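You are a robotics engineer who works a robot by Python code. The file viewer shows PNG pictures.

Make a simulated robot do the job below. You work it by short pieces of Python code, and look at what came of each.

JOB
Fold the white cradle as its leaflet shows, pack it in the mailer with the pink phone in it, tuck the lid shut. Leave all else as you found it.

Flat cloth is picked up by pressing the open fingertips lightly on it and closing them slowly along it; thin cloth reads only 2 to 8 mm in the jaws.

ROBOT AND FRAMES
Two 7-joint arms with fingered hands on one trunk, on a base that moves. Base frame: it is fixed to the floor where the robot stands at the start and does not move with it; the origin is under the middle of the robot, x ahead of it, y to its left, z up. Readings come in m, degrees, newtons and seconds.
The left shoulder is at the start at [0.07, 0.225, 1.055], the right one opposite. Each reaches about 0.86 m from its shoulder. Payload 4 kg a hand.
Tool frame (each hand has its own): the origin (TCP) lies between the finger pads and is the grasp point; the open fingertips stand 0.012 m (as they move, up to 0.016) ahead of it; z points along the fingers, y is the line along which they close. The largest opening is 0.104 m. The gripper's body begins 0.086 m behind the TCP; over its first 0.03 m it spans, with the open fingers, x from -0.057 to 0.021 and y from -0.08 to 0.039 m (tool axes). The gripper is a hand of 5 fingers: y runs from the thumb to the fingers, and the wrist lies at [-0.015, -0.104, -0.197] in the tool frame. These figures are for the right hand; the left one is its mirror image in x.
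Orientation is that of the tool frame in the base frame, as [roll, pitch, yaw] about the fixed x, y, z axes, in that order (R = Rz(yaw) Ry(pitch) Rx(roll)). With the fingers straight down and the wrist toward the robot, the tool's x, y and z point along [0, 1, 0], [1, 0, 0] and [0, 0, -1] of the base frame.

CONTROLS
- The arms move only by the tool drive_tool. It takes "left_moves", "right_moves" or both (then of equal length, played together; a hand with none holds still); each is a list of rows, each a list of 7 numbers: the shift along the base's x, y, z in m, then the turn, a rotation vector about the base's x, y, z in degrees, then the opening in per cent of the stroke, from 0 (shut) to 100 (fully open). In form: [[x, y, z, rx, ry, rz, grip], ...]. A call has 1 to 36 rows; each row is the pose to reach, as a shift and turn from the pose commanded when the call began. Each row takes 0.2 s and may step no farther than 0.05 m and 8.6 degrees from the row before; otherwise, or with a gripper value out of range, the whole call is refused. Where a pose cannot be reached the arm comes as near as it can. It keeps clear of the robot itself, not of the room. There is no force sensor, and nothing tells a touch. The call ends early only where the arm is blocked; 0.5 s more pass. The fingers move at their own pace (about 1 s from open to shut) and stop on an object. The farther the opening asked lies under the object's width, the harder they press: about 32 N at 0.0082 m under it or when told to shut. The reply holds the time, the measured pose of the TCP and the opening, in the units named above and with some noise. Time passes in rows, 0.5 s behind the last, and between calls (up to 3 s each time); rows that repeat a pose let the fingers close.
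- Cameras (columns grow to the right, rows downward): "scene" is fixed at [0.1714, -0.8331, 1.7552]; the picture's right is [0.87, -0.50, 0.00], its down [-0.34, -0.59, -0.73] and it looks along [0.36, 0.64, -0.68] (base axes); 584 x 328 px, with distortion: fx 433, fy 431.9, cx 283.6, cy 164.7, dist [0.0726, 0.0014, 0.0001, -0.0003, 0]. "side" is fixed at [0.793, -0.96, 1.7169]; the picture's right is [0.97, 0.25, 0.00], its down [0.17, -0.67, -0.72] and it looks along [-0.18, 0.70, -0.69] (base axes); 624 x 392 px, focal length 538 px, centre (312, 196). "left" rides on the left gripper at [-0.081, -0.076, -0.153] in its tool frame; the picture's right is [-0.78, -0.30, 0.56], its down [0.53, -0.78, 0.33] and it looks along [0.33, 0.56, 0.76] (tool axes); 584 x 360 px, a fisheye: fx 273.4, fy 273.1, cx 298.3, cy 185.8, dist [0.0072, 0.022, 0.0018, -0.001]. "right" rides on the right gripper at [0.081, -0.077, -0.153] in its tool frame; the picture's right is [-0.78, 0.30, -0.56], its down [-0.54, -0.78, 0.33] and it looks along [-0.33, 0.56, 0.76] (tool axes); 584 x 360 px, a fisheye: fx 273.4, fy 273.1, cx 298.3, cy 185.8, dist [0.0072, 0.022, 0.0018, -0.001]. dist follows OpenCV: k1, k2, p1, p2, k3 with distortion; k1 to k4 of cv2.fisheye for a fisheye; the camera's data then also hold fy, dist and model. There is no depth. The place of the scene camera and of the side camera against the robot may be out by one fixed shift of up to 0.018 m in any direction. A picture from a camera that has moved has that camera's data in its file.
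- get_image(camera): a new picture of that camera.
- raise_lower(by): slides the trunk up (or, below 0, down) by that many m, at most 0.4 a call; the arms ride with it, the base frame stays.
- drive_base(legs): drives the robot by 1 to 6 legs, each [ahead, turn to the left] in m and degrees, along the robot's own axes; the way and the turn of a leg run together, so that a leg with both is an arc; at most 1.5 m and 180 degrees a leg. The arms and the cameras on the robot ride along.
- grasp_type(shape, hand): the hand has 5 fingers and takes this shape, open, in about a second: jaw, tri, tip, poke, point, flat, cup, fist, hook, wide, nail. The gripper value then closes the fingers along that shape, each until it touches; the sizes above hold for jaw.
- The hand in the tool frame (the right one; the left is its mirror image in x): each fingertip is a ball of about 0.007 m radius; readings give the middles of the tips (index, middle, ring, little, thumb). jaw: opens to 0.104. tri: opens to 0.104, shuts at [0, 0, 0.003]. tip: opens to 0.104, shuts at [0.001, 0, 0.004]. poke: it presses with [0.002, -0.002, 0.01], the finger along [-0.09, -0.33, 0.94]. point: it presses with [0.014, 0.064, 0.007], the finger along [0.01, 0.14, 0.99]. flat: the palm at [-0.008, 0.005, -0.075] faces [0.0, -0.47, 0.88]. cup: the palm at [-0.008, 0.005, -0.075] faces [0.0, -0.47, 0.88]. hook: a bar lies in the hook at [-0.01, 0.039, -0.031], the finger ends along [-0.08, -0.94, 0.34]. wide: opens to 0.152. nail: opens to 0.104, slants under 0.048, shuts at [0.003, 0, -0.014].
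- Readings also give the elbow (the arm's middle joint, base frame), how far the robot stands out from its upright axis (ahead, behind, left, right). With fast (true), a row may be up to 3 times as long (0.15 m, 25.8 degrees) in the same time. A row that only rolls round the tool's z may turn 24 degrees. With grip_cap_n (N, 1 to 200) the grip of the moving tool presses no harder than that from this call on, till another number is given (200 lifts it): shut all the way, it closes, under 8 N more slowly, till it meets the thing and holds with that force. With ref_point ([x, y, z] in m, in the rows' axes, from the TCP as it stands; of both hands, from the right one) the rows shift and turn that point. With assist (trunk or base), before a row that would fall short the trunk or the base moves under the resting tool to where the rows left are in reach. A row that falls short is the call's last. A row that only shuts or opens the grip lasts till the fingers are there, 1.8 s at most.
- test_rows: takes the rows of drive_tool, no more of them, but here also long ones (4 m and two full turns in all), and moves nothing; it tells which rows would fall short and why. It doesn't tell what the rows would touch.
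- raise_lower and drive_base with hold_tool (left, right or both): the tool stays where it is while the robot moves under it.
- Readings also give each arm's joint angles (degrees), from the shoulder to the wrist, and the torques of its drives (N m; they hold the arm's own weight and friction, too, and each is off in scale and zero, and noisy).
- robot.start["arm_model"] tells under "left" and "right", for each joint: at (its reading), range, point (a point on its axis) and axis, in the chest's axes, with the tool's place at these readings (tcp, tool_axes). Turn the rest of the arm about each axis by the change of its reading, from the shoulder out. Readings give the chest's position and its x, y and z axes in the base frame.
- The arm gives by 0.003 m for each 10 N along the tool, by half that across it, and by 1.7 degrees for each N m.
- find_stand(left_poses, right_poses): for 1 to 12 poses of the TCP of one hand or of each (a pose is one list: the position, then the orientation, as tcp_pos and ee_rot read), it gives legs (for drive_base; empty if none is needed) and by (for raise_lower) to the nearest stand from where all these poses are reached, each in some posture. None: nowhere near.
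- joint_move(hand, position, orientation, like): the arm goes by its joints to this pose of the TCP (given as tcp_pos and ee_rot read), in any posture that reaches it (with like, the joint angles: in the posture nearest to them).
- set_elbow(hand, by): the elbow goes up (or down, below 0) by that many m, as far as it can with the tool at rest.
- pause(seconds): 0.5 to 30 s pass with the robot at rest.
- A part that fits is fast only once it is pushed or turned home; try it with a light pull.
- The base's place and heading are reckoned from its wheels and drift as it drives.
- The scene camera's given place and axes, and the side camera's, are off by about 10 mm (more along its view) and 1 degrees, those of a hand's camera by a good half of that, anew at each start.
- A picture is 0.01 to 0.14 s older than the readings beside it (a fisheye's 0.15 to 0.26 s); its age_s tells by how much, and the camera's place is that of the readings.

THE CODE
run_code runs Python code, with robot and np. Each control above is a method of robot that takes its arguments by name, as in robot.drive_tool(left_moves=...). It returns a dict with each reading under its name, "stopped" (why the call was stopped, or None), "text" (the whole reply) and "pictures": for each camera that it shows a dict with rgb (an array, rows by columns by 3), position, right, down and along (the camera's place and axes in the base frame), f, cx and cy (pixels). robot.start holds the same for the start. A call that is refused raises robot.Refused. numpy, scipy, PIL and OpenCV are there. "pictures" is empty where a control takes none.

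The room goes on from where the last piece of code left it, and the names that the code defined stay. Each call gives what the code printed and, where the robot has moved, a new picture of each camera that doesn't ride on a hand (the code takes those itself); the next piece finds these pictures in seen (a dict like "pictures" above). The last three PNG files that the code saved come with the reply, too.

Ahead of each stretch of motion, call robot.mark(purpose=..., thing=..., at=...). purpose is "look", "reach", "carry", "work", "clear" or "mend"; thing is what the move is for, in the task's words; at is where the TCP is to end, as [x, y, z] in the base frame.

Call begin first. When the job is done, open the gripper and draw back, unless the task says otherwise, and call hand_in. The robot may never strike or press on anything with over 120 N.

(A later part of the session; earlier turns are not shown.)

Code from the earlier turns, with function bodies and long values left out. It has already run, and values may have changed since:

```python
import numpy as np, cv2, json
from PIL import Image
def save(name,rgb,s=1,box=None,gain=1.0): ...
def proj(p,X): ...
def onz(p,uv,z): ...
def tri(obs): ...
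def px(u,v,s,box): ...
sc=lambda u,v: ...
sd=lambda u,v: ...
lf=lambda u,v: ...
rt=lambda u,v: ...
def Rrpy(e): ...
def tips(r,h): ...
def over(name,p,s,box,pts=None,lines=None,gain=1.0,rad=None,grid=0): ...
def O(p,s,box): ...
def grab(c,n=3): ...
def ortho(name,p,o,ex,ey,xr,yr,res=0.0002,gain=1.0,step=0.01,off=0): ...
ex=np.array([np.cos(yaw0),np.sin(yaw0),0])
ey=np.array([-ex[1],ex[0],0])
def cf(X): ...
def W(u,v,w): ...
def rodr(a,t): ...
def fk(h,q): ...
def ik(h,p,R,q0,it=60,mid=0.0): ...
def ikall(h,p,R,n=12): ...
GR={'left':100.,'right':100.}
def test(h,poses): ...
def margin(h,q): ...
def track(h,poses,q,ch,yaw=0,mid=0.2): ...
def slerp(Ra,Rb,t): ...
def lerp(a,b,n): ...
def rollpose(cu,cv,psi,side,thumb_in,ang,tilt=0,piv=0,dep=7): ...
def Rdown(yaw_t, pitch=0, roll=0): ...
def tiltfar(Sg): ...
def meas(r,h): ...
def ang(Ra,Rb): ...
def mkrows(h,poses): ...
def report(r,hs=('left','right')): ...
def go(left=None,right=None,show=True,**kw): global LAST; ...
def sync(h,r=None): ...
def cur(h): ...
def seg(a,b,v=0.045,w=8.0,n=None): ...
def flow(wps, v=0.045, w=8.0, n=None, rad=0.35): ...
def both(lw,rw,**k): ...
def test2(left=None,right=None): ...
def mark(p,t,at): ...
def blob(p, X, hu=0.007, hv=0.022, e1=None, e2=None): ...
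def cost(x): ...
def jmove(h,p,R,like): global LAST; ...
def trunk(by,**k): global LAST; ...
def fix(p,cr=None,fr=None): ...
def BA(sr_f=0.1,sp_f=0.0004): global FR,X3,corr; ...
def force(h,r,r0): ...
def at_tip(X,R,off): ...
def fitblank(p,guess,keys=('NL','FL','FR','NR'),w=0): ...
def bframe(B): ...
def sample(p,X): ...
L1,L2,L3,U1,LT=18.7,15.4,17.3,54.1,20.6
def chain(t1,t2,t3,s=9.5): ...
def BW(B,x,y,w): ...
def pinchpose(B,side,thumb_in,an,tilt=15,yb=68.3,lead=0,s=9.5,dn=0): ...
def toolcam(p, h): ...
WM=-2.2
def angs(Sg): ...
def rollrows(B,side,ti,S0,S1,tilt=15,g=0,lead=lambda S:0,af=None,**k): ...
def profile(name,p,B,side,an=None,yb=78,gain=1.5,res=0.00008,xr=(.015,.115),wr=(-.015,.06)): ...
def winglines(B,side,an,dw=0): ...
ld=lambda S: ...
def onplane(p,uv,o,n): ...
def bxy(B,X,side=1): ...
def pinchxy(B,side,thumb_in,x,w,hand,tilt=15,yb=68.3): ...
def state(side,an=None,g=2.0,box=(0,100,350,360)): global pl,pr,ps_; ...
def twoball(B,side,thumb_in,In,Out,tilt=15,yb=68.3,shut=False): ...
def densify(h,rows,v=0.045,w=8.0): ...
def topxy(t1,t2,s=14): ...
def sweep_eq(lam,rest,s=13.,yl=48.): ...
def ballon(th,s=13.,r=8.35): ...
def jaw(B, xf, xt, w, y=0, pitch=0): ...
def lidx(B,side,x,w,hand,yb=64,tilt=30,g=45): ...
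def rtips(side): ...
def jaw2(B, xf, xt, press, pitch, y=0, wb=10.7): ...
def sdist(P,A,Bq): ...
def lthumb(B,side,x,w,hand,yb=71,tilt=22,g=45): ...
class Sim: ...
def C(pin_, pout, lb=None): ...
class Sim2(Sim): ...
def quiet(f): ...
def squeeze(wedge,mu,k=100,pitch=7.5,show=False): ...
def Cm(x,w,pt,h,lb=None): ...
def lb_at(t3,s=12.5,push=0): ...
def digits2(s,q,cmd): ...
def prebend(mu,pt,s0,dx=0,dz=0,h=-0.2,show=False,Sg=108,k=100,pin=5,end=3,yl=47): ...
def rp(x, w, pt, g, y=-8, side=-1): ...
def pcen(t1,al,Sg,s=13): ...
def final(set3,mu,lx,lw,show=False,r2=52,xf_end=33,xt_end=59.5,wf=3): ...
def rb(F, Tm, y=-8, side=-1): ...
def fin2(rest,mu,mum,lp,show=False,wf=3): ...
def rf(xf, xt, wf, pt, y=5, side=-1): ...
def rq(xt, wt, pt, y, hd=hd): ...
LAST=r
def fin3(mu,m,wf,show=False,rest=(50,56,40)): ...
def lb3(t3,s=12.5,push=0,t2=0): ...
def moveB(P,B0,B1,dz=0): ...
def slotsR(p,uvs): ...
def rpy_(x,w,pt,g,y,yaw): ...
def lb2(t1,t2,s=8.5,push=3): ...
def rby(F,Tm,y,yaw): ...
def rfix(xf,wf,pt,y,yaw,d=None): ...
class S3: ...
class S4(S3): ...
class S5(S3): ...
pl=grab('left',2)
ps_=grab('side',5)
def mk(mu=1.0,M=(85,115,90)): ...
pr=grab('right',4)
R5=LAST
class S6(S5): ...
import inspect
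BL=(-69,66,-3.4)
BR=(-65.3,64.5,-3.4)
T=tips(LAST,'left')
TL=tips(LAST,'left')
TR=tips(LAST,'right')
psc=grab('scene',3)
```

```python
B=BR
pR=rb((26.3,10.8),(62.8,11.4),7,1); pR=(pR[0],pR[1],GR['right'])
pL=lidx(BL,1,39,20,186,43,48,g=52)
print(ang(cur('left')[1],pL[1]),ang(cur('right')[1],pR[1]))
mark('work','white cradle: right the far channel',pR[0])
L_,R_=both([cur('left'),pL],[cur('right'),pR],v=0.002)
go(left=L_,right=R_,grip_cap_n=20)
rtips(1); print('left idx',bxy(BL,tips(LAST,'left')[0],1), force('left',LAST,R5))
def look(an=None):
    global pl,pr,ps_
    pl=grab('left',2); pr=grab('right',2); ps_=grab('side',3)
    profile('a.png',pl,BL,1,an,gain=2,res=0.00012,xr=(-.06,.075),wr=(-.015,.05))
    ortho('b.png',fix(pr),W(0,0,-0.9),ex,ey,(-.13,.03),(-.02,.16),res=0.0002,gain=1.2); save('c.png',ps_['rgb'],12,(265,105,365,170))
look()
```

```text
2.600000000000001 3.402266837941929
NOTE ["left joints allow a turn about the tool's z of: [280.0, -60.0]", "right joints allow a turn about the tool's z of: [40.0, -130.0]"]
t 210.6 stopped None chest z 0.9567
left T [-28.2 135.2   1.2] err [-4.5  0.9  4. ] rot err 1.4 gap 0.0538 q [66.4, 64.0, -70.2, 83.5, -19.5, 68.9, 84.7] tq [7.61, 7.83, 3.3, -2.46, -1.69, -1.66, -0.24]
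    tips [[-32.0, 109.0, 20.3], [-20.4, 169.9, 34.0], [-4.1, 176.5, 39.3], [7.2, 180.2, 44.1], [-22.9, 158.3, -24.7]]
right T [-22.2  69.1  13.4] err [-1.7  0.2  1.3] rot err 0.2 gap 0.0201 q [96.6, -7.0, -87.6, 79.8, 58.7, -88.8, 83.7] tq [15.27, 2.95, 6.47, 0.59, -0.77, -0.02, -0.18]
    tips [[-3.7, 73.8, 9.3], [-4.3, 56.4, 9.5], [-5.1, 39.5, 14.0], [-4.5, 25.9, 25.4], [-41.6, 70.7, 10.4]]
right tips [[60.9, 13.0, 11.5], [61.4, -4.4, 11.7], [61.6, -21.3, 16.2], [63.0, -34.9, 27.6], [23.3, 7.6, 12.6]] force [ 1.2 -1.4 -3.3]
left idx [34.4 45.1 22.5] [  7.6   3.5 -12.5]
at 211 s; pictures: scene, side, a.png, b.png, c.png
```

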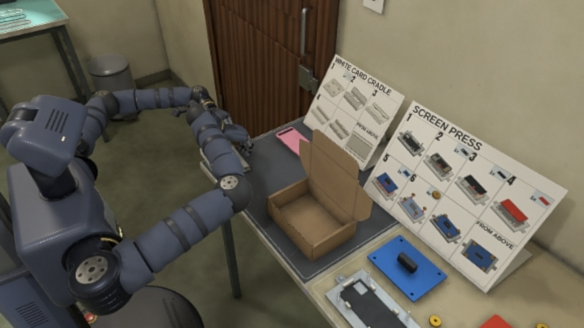

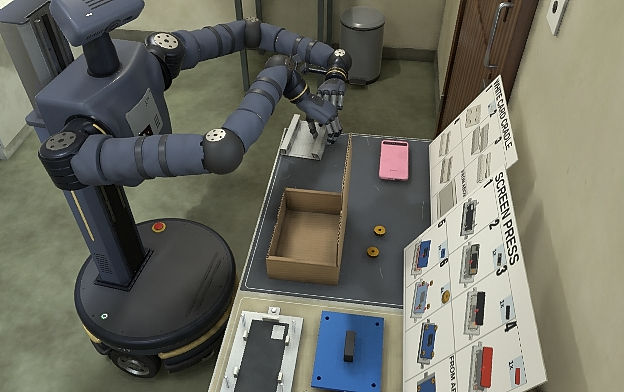

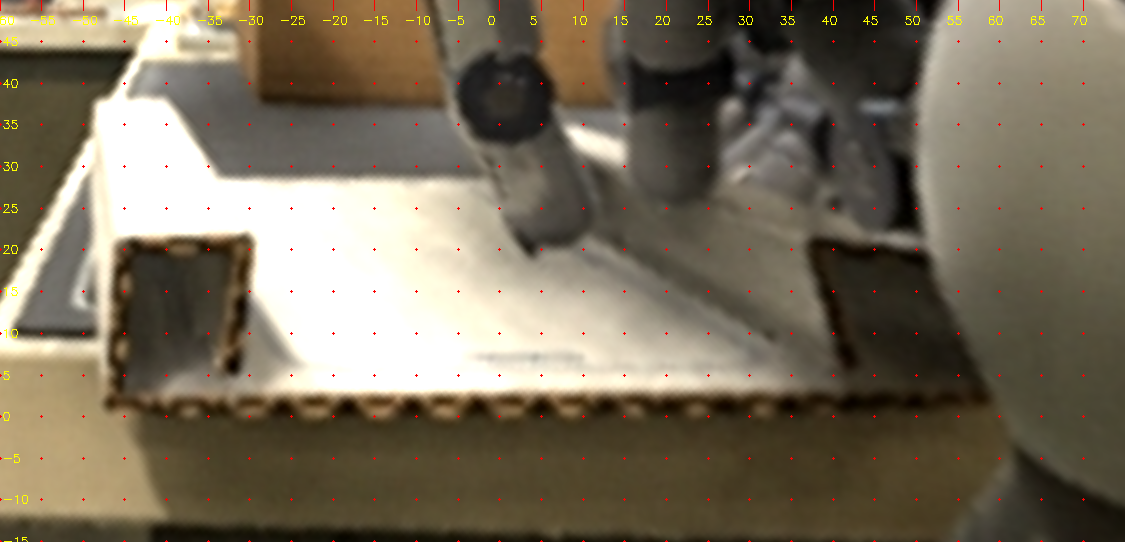

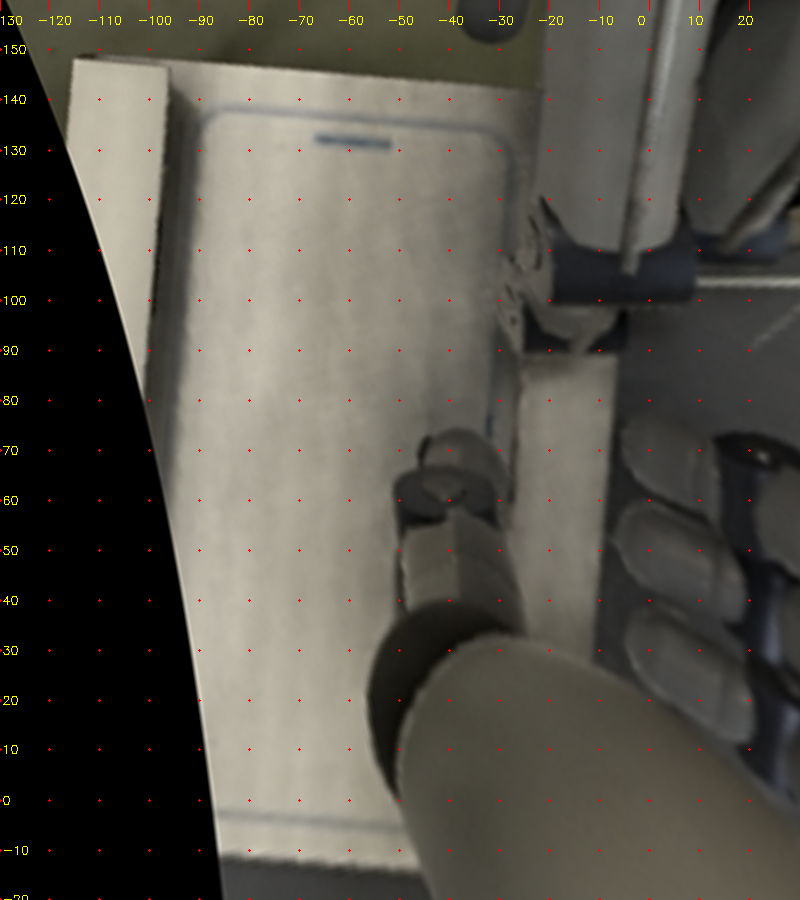

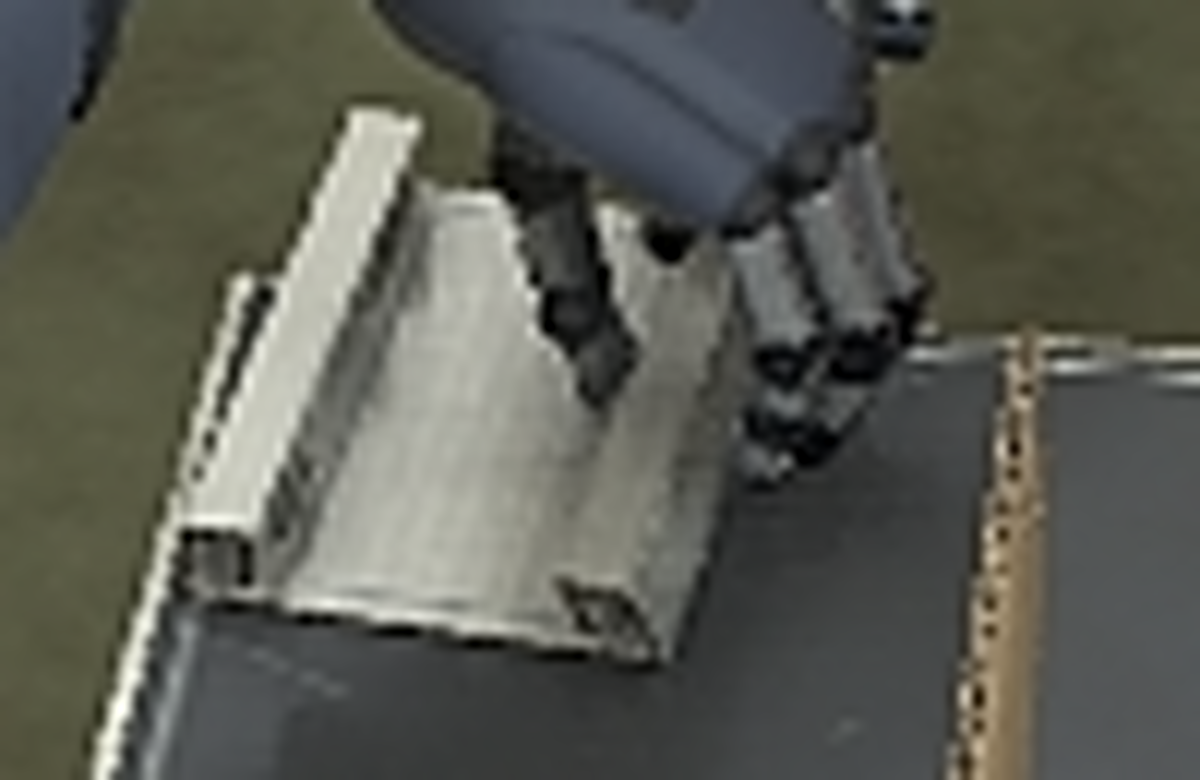

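```python
BR=(-64.4,66.7,-4.5); BL=(-68,68,-4.5); B=BR
p1=rb((28,15.5),(62,11.2),5,1); p2=rb((36,15.5),(61.5,11.0),5,1)
l1=lidx(BL,1,38.5,20.5,186,42,48,g=52); l2=lidx(BL,1,41.5,20.5,186,42,48,g=52)
mark('work','white cradle: squeeze the far channel square',p2[0])
c=cur('right'); cl=cur('left')
R_=seg(c,p1,2)+seg(p1,p2,4)+[p2]; L_=seg(cl,l1,2)+seg(l1,l2,4)+[l2]
print(len(R_),len(L_),[round(r[2],1) for r in R_])
go(left=L_,right=R_,grip_cap_n=20)
rtips(1); print('left idx',bxy(BL,tips(LAST,'left')[0],1), force('left',LAST,R5))
look()
```

```text
4 3 [np.float64(19.6), np.float64(18.5), np.float64(10.5), np.float64(10.5)]
NOTE ["left joints allow a turn about the tool's z of: [280.0, -70.0]", "right joints allow a turn about the tool's z of: [30.0, -110.0]"]
t 211.9 stopped None chest z 0.9568
left T [-19.5 135.3   4. ] err [-0.5  1.   6.3] rot err 1.2 gap 0.0532 q [67.1, 62.6, -70.1, 81.0, -19.8, 70.6, 84.7] tq [7.13, 6.52, 3.18, -1.06, -1.49, -0.92, -0.22]
    tips [[-23.2, 108.6, 23.8], [-11.4, 169.9, 36.7], [4.9, 176.4, 42.0], [16.3, 180.0, 46.8], [-13.9, 158.2, -22.0]]
right T [-14.4  68.   14.7] err [0.5 0.2 0.5] rot err 0.4 gap 0.016 q [95.6, -9.1, -83.6, 69.0, 66.7, -90.5, 75.0] tq [17.21, 1.69, 6.6, 1.18, -0.62, 0.47, 0.14]
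    tips [[-1.6, 72.8, 8.9], [-0.5, 56.2, 8.6], [-3.9, 40.9, 12.6], [-2.6, 24.1, 24.1], [-30.9, 69.5, 14.4]]
right tips [[62.2, 11.0, 11.1], [64.6, -5.5, 10.8], [62.3, -21.0, 14.8], [65.0, -37.6, 26.3], [33.2, 5.4, 16.6]] force [ 0.7  1.2 -2.2]
left idx [41.5 44.  26. ] [  4.4   1.7 -12.3]
at 212 s; pictures: scene, side, a.png, b.png, c.png
```

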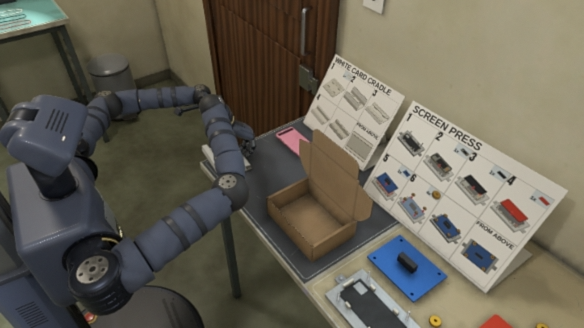

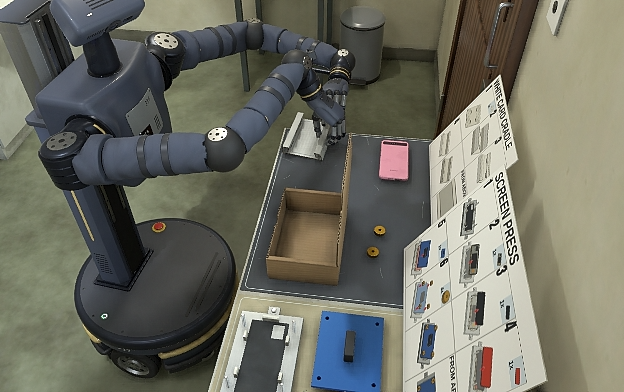

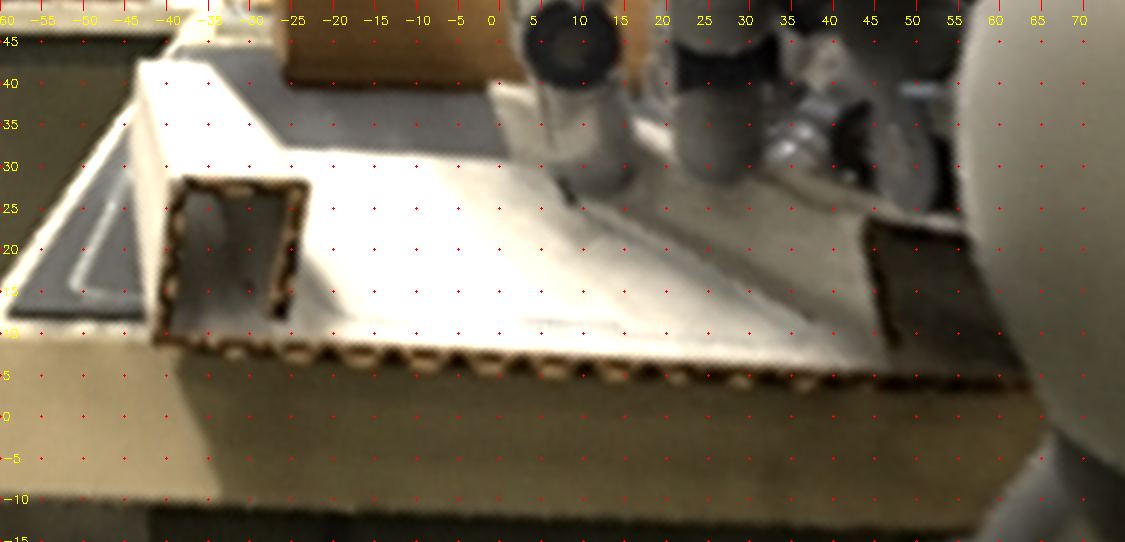

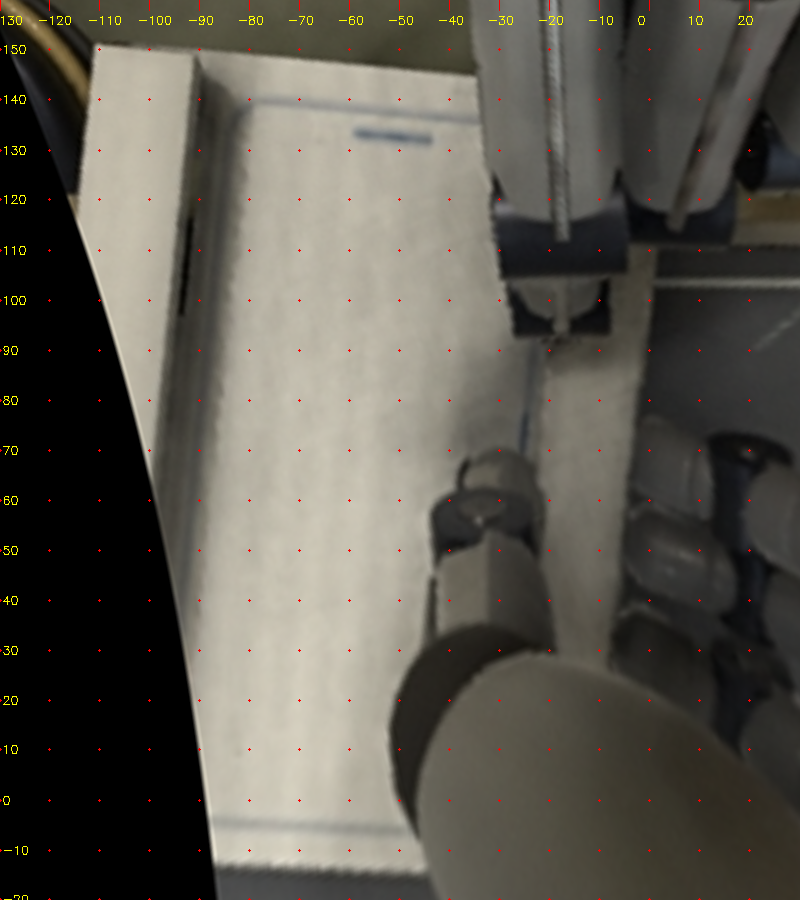

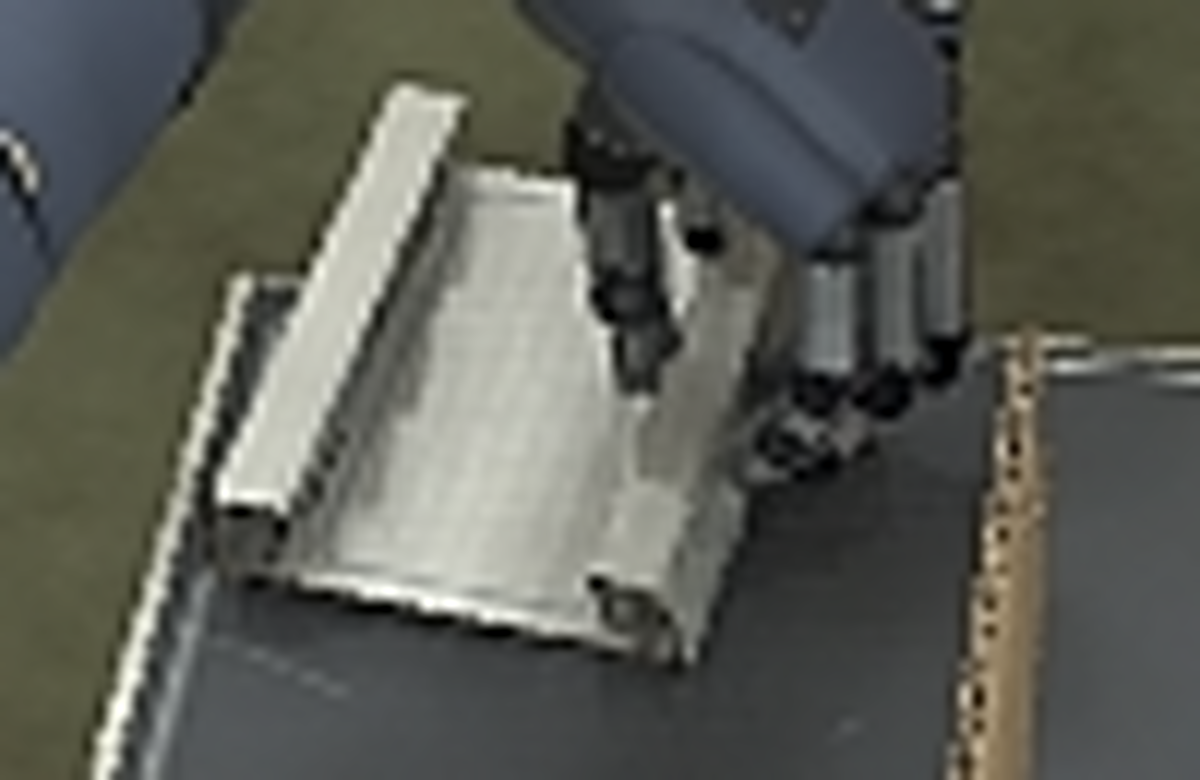

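```python
p2=rb((42,17.5),(66,11.0),5,1)
l2=lidx(BL,1,48,14.5,186,42,54,g=52)
mark('work','white cradle: press the far channel square',p2[0])
L_,R_=both([cur('left'),l2],[cur('right'),p2],v=0.0016,w=1.5)
print(len(L_)); 
test2(L_,R_)
go(left=L_,right=R_,grip_cap_n=28)
rtips(1); print('left idx',bxy(BL,tips(LAST,'left')[0],1), force('left',LAST,R5))
look()
```

```text
6
6 rows: every row is in reach
NOTE ["left joints allow a turn about the tool's z of: [280.0, -60.0]", "right joints allow a turn about the tool's z of: [20.0, -100.0]"]
t 213.6 stopped None chest z 0.9558
left T [-15.  137.6   6.7] err [-2.3  1.8 11.9] rot err 2.1 gap 0.0564 q [70.6, 62.6, -71.4, 81.8, -24.8, 69.6, 88.7] tq [4.26, 3.24, -0.03, -0.49, -2.97, -0.98, -0.3]
    tips [[-19.9, 106.9, 25.5], [-7.9, 169.3, 42.5], [8.2, 175.5, 48.6], [19.5, 178.8, 53.9], [-10.5, 162.8, -17.4]]
right T [-10.7  67.4  15.5] err [-1.4  0.   0.4] rot err 0.6 gap 0.0149 q [97.8, -10.7, -85.5, 62.0, 74.2, -88.9, 70.3] tq [18.17, 2.57, 6.82, 0.09, -0.94, 0.72, 0.12]
    tips [[2.7, 72.7, 8.8], [2.5, 55.0, 9.3], [-0.8, 39.3, 12.0], [2.0, 23.5, 23.7], [-27.6, 68.2, 17.3]]
right tips [[66.5, 11.3, 11.0], [67.6, -6.4, 11.5], [65.6, -22.3, 14.2], [69.6, -37.8, 25.9], [36.6, 4.3, 19.5]] force [ 2.5  1.2 -1. ]
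left idx [44.9 42.5 27.7] [  5.8  -3.4 -21.1]
at 214 s; pictures: scene, side, a.png, b.png, c.png
```

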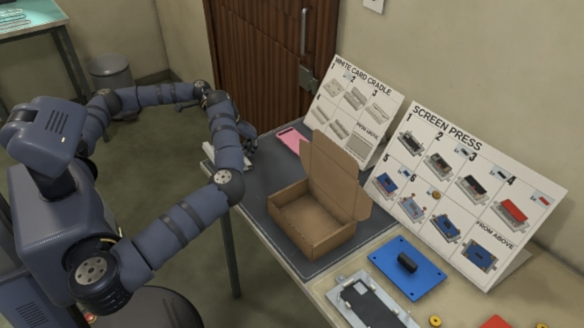

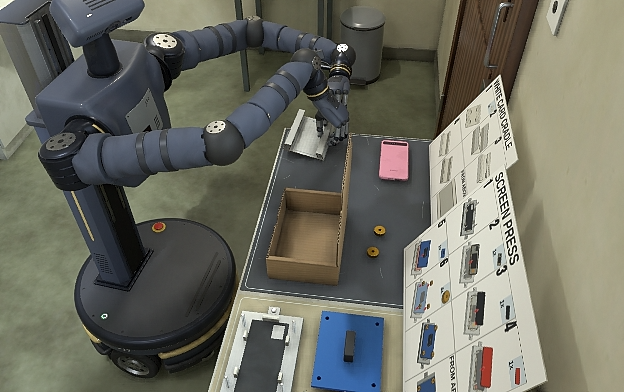

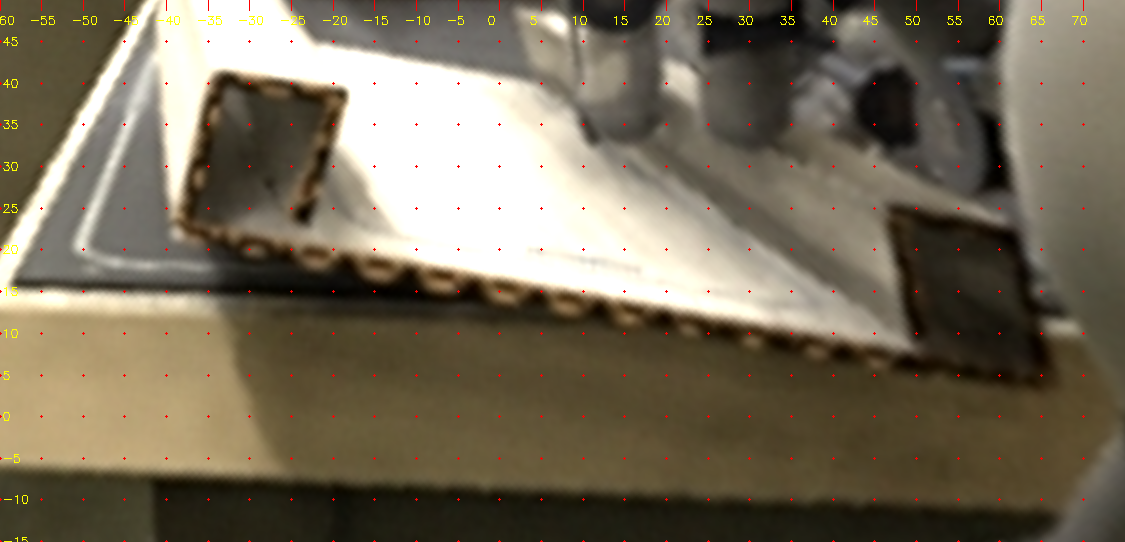

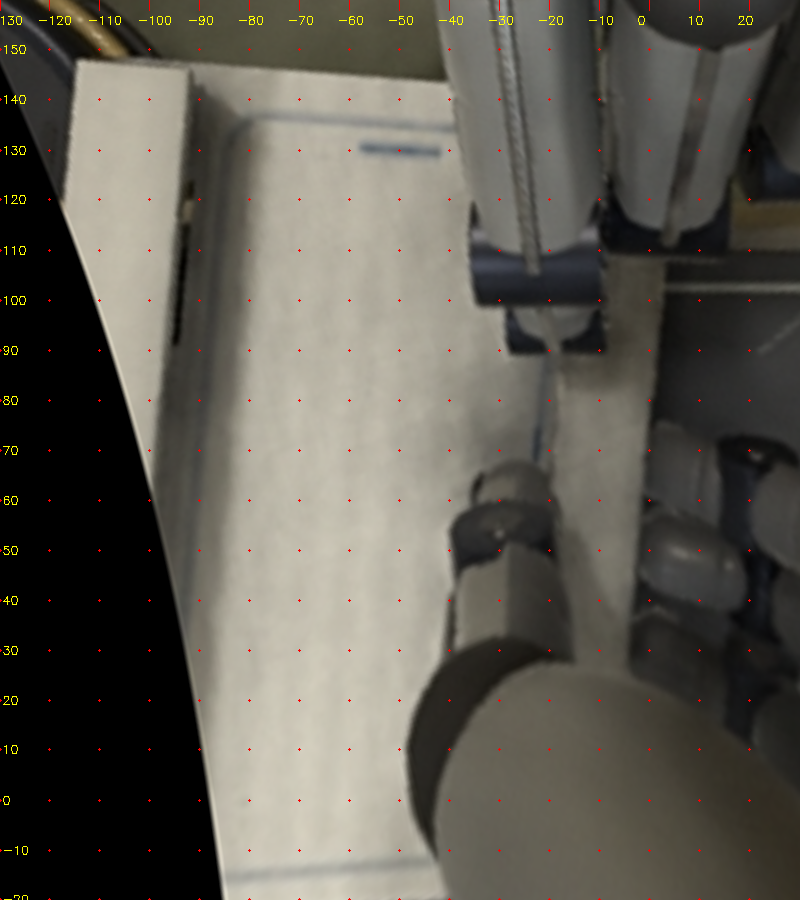

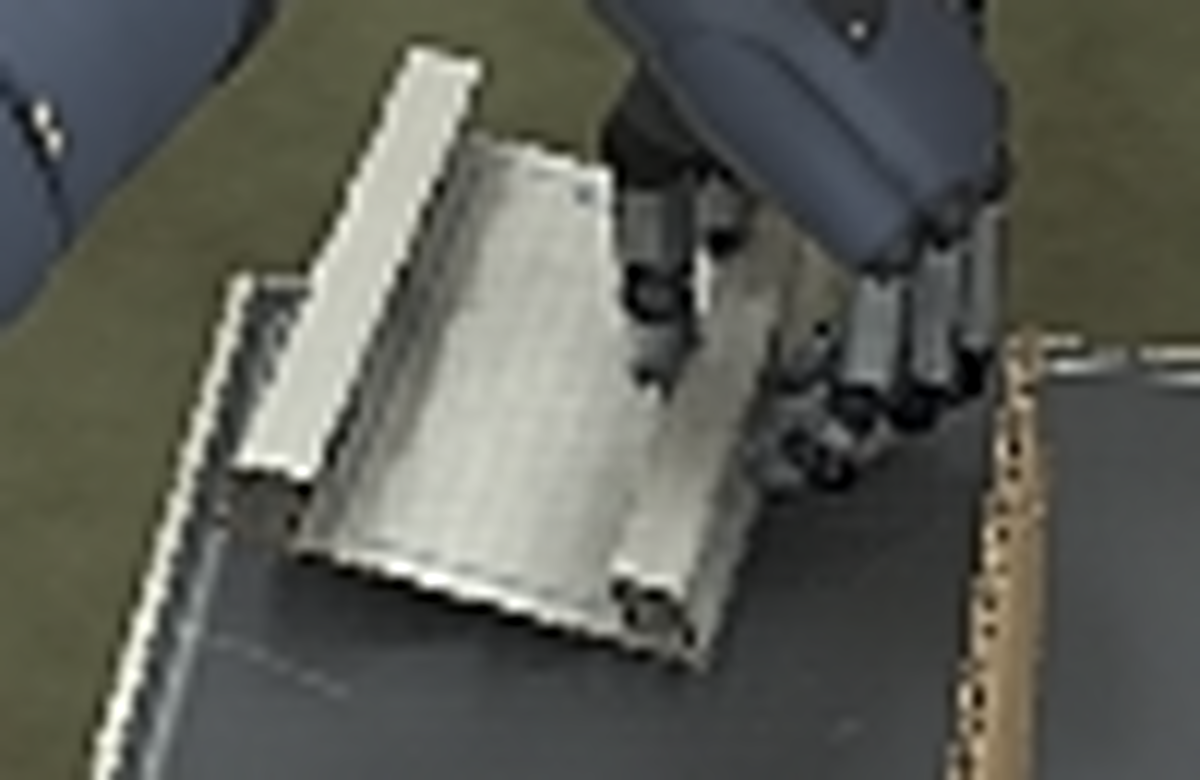

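```python
p2=rb((40.5,14.8),(66,11.3),5,1)
cl=cur('left')
la=lidx(BL,1,45,36,186,42,54,g=52); lb=lidx(BL,1,20,52,186,41,54,g=52); lc=lidx(BL,1,-37,52,186,40,54,g=52)
mark('reach','white cradle: hold the near channel down',lc[0])
L_=[cl]+flow([cl,la,lb,lc],v=0.025); R_=seg(cur('right'),p2,n=2)
print(len(L_)); test2(L_,R_+[R_[-1]]*(len(L_)-2))
go(left=L_,right=R_,grip_cap_n=18)
rtips(1); print('left idx',bxy(BL,tips(LAST,'left')[0],1), force('left',LAST,R5))
def look(an=None,wr=(-.015,.055),xr=(-.06,.08)):
    global pl,pr,ps_
    pl=grab('left',2); pr=grab('right',2); ps_=grab('side',3)
    profile('a.png',pl,BL,1,an,gain=1.8,res=0.00012,xr=xr,wr=wr)
    ortho('b.png',fix(pr),W(0,0,-0.9),ex,ey,(-.13,.03),(-.02,.16),res=0.0002,gain=1.2); save('c.png',ps_['rgb'],12,(265,100,365,170))
look()
```

```text
7
7 rows: every row is in reach
NOTE ["left joints allow a turn about the tool's z of: [280.0, -50.0]", "right joints allow a turn about the tool's z of: [30.0, -110.0]"]
t 215.4 stopped None chest z 0.9571
left T [-97.1 140.4  32.8] err [ 0.5 -0.   0.5] rot err 0.2 gap 0.0541 q [69.8, 76.9, -70.1, 103.5, -24.2, 62.3, 94.3] tq [8.68, 5.0, 7.15, 0.12, 1.27, -0.03, -0.04]
    tips [[-100.5, 111.0, 49.3], [-89.8, 170.9, 69.6], [-73.6, 177.0, 75.7], [-62.4, 180.3, 81.0], [-91.5, 167.6, 9.3]]
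right T [-9.3 68.1 15.3] err [1.1 0.6 1.3] rot err 0.3 gap 0.0157 q [99.0, -8.8, -88.1, 69.4, 70.0, -86.7, 76.7] tq [15.78, 1.99, 5.28, 0.29, -0.64, 0.02, 0.01]
    tips [[3.7, 72.7, 10.0], [3.7, 56.2, 10.6], [0.8, 39.8, 13.4], [2.3, 24.2, 25.1], [-23.1, 69.9, 14.8]]
right tips [[67.4, 11.3, 12.2], [68.7, -5.1, 12.8], [67.1, -21.7, 15.6], [69.8, -37.1, 27.3], [41.0, 6.4, 17.0]] force [ 1.4 -0.7 -5.5]
left idx [-35.7  40.3  51.5] [ 0.6 -0.2 -1.3]
at 215 s; pictures: scene, side, a.png, b.png, c.png
```

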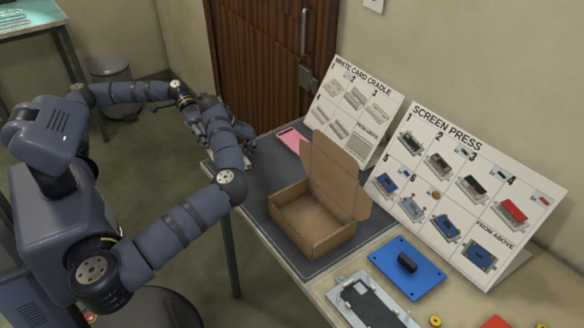

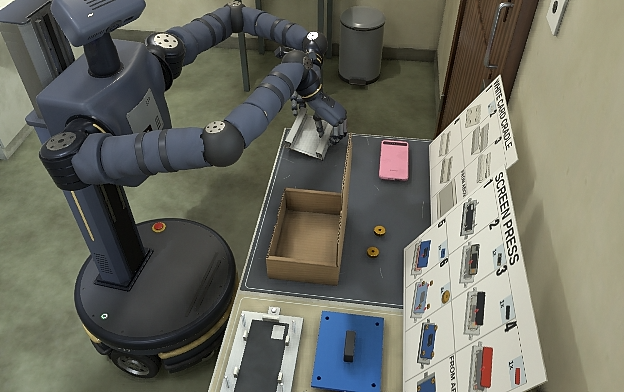

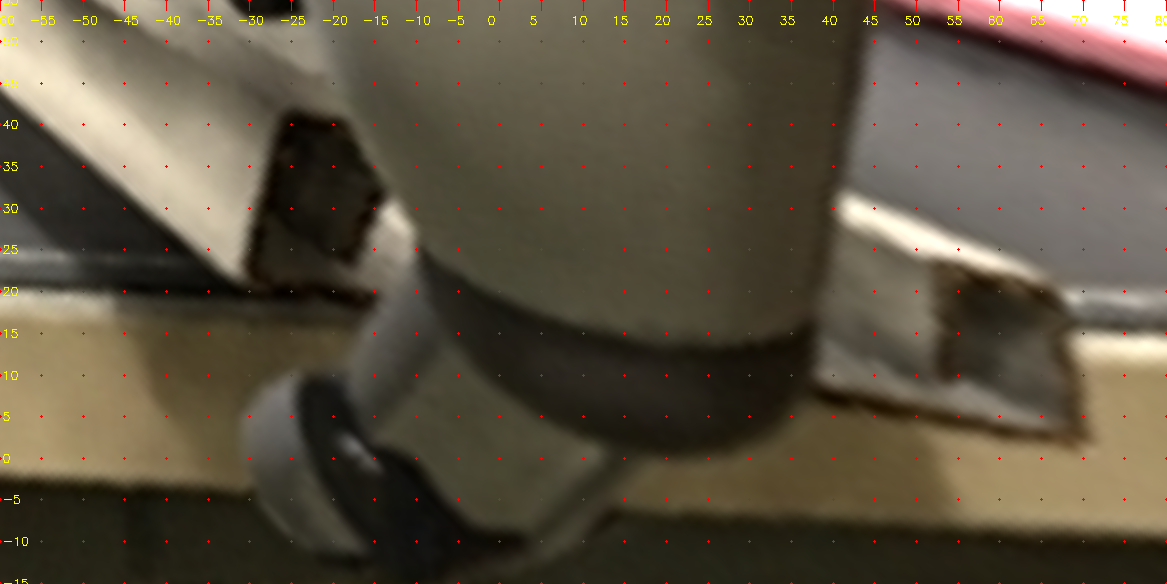

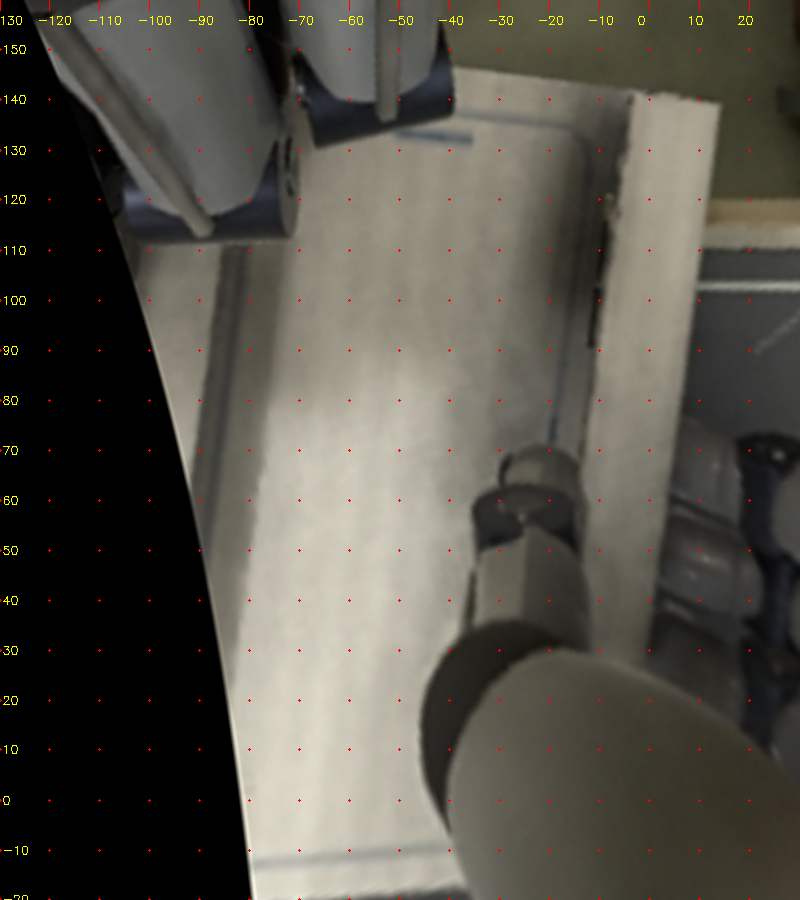

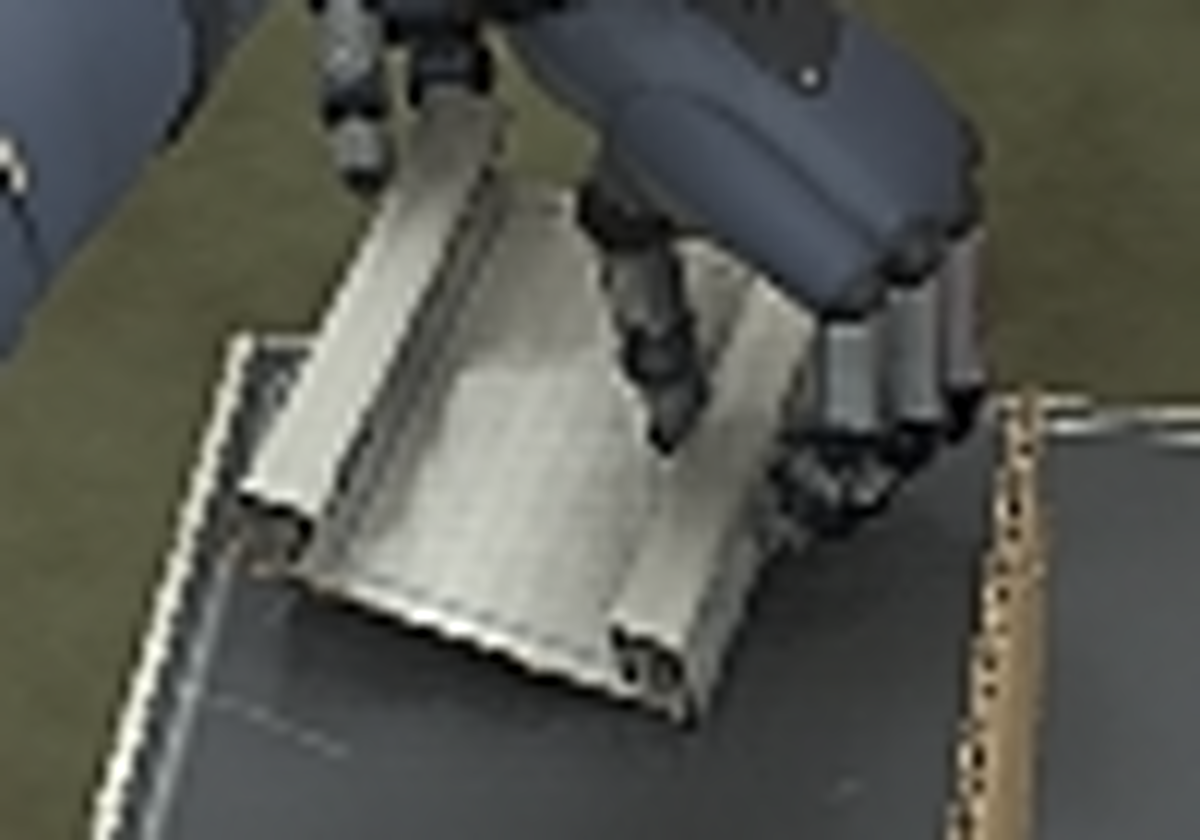

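```python
o,a,b=bframe(BL)
A1=ortho(None,fix(pr),BW(BL,0,0,36+WM),a,b,(-.06,.0),(-.03,.08),res=0.00015,gain=1.3,step=.005)
A2=ortho(None,fix(ps_),BW(BL,0,0,36+WM),a,b,(-.06,.0),(-.09,.08),res=0.00015*170/110,gain=1.0,step=.01)
h=min(len(A1),len(A2)); Image.fromarray(np.hstack([A1[:h],A2[:h]])).save('a.png')
over('b.png',fix(pl),4,(150,100,450,330),list(tips(LAST,'left')),gain=1.6)
print(bxy(BL,np.array(fix(pl)['position']),1),bxy(BL,np.array(fix(pr)['position']),1))
```

```text
[-125.   230.7  104.1] [ 10.   86.4 168.8]
at 215 s; pictures: a.png, b.png
```

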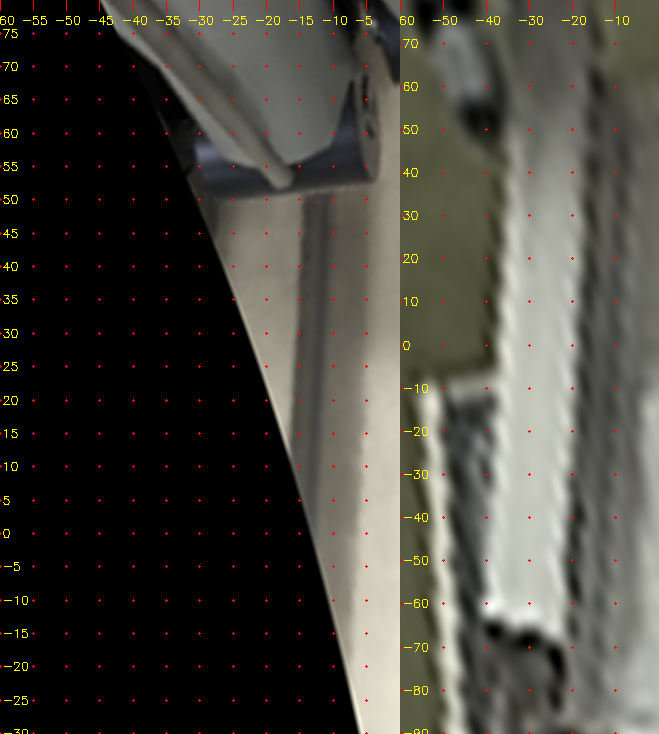

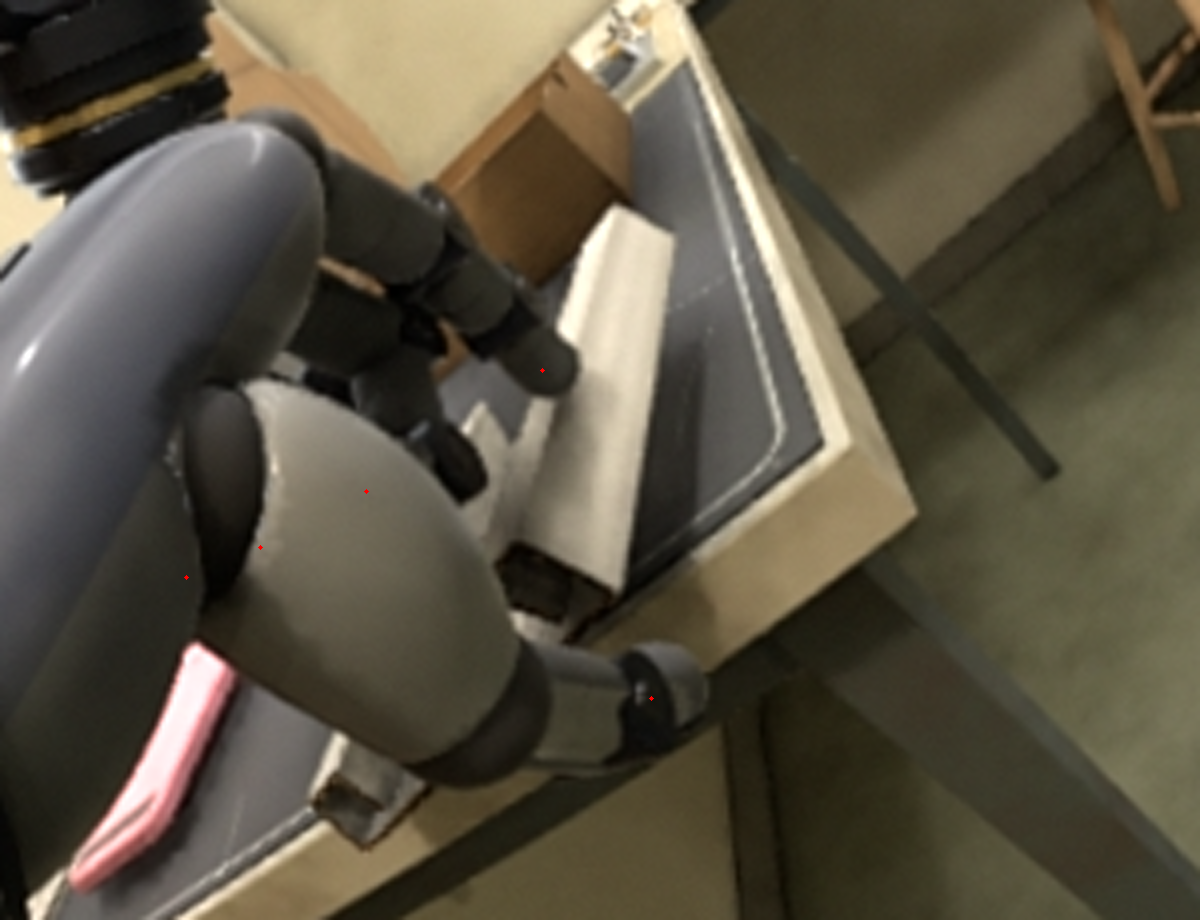

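```python
cl=cur('left')
l1=lidx(BL,1,-27.5,50,186,39,54,g=52); l2=lidx(BL,1,-30,33,186,38,54,g=52); l3=lidx(BL,1,-33.5,17,186,38,54,g=52)
c=cur('right'); p2=rb((43.5,12.6),(67.5,9.4),5,1)
mark('work','white cradle: square the far channel',l3[0])
L_=seg(cl,l1,n=2)+seg(l1,l2,n=3)+seg(l2,l3,n=4); R_=[c,c]+seg(c,p2,n=5)+[p2,p2]
test2(L_,R_)
go(left=L_,right=R_,grip_cap_n=25)
rtips(1); print('left idx',bxy(BL,tips(LAST,'left')[0],1), force('left',LAST,R5))
look()
```

```text
9 rows: every row is in reach
NOTE ["left joints allow a turn about the tool's z of: [280.0, -50.0]", "right joints allow a turn about the tool's z of: [30.0, -110.0]"]
t 217.7 stopped None chest z 0.9572
left T [-92.6 141.1   3.9] err [1.7 2.9 6.6] rot err 1.0 gap 0.059 q [65.9, 75.8, -70.9, 101.7, -23.0, 61.4, 88.9] tq [4.38, 4.64, 2.87, 1.09, -1.01, 0.2, -0.16]
    tips [[-95.6, 108.1, 25.0], [-85.3, 172.3, 40.2], [-69.1, 178.5, 46.2], [-57.9, 181.9, 51.4], [-87.0, 167.9, -20.0]]
right T [-4.9 69.1 14. ] err [3.4 1.8 2. ] rot err 0.3 gap 0.0113 q [98.8, -8.9, -88.5, 69.2, 69.2, -86.2, 76.7] tq [14.37, 0.32, 5.71, 1.86, 0.7, -0.45, -0.2]
    tips [[6.3, 73.8, 8.6], [4.3, 57.0, 9.2], [2.0, 41.4, 15.6], [3.1, 26.1, 24.3], [-12.4, 68.9, 13.7]]
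right tips [[69.9, 12.6, 10.8], [69.2, -4.3, 11.4], [68.2, -20.1, 17.8], [70.4, -35.2, 26.5], [51.6, 6.2, 15.9]] force [-5.2 -1.4 -5.8]
left idx [-30.7  37.8  27.2] [ -0.1  -2.3 -14. ]
at 218 s; pictures: scene, side, a.png, b.png, c.png
```

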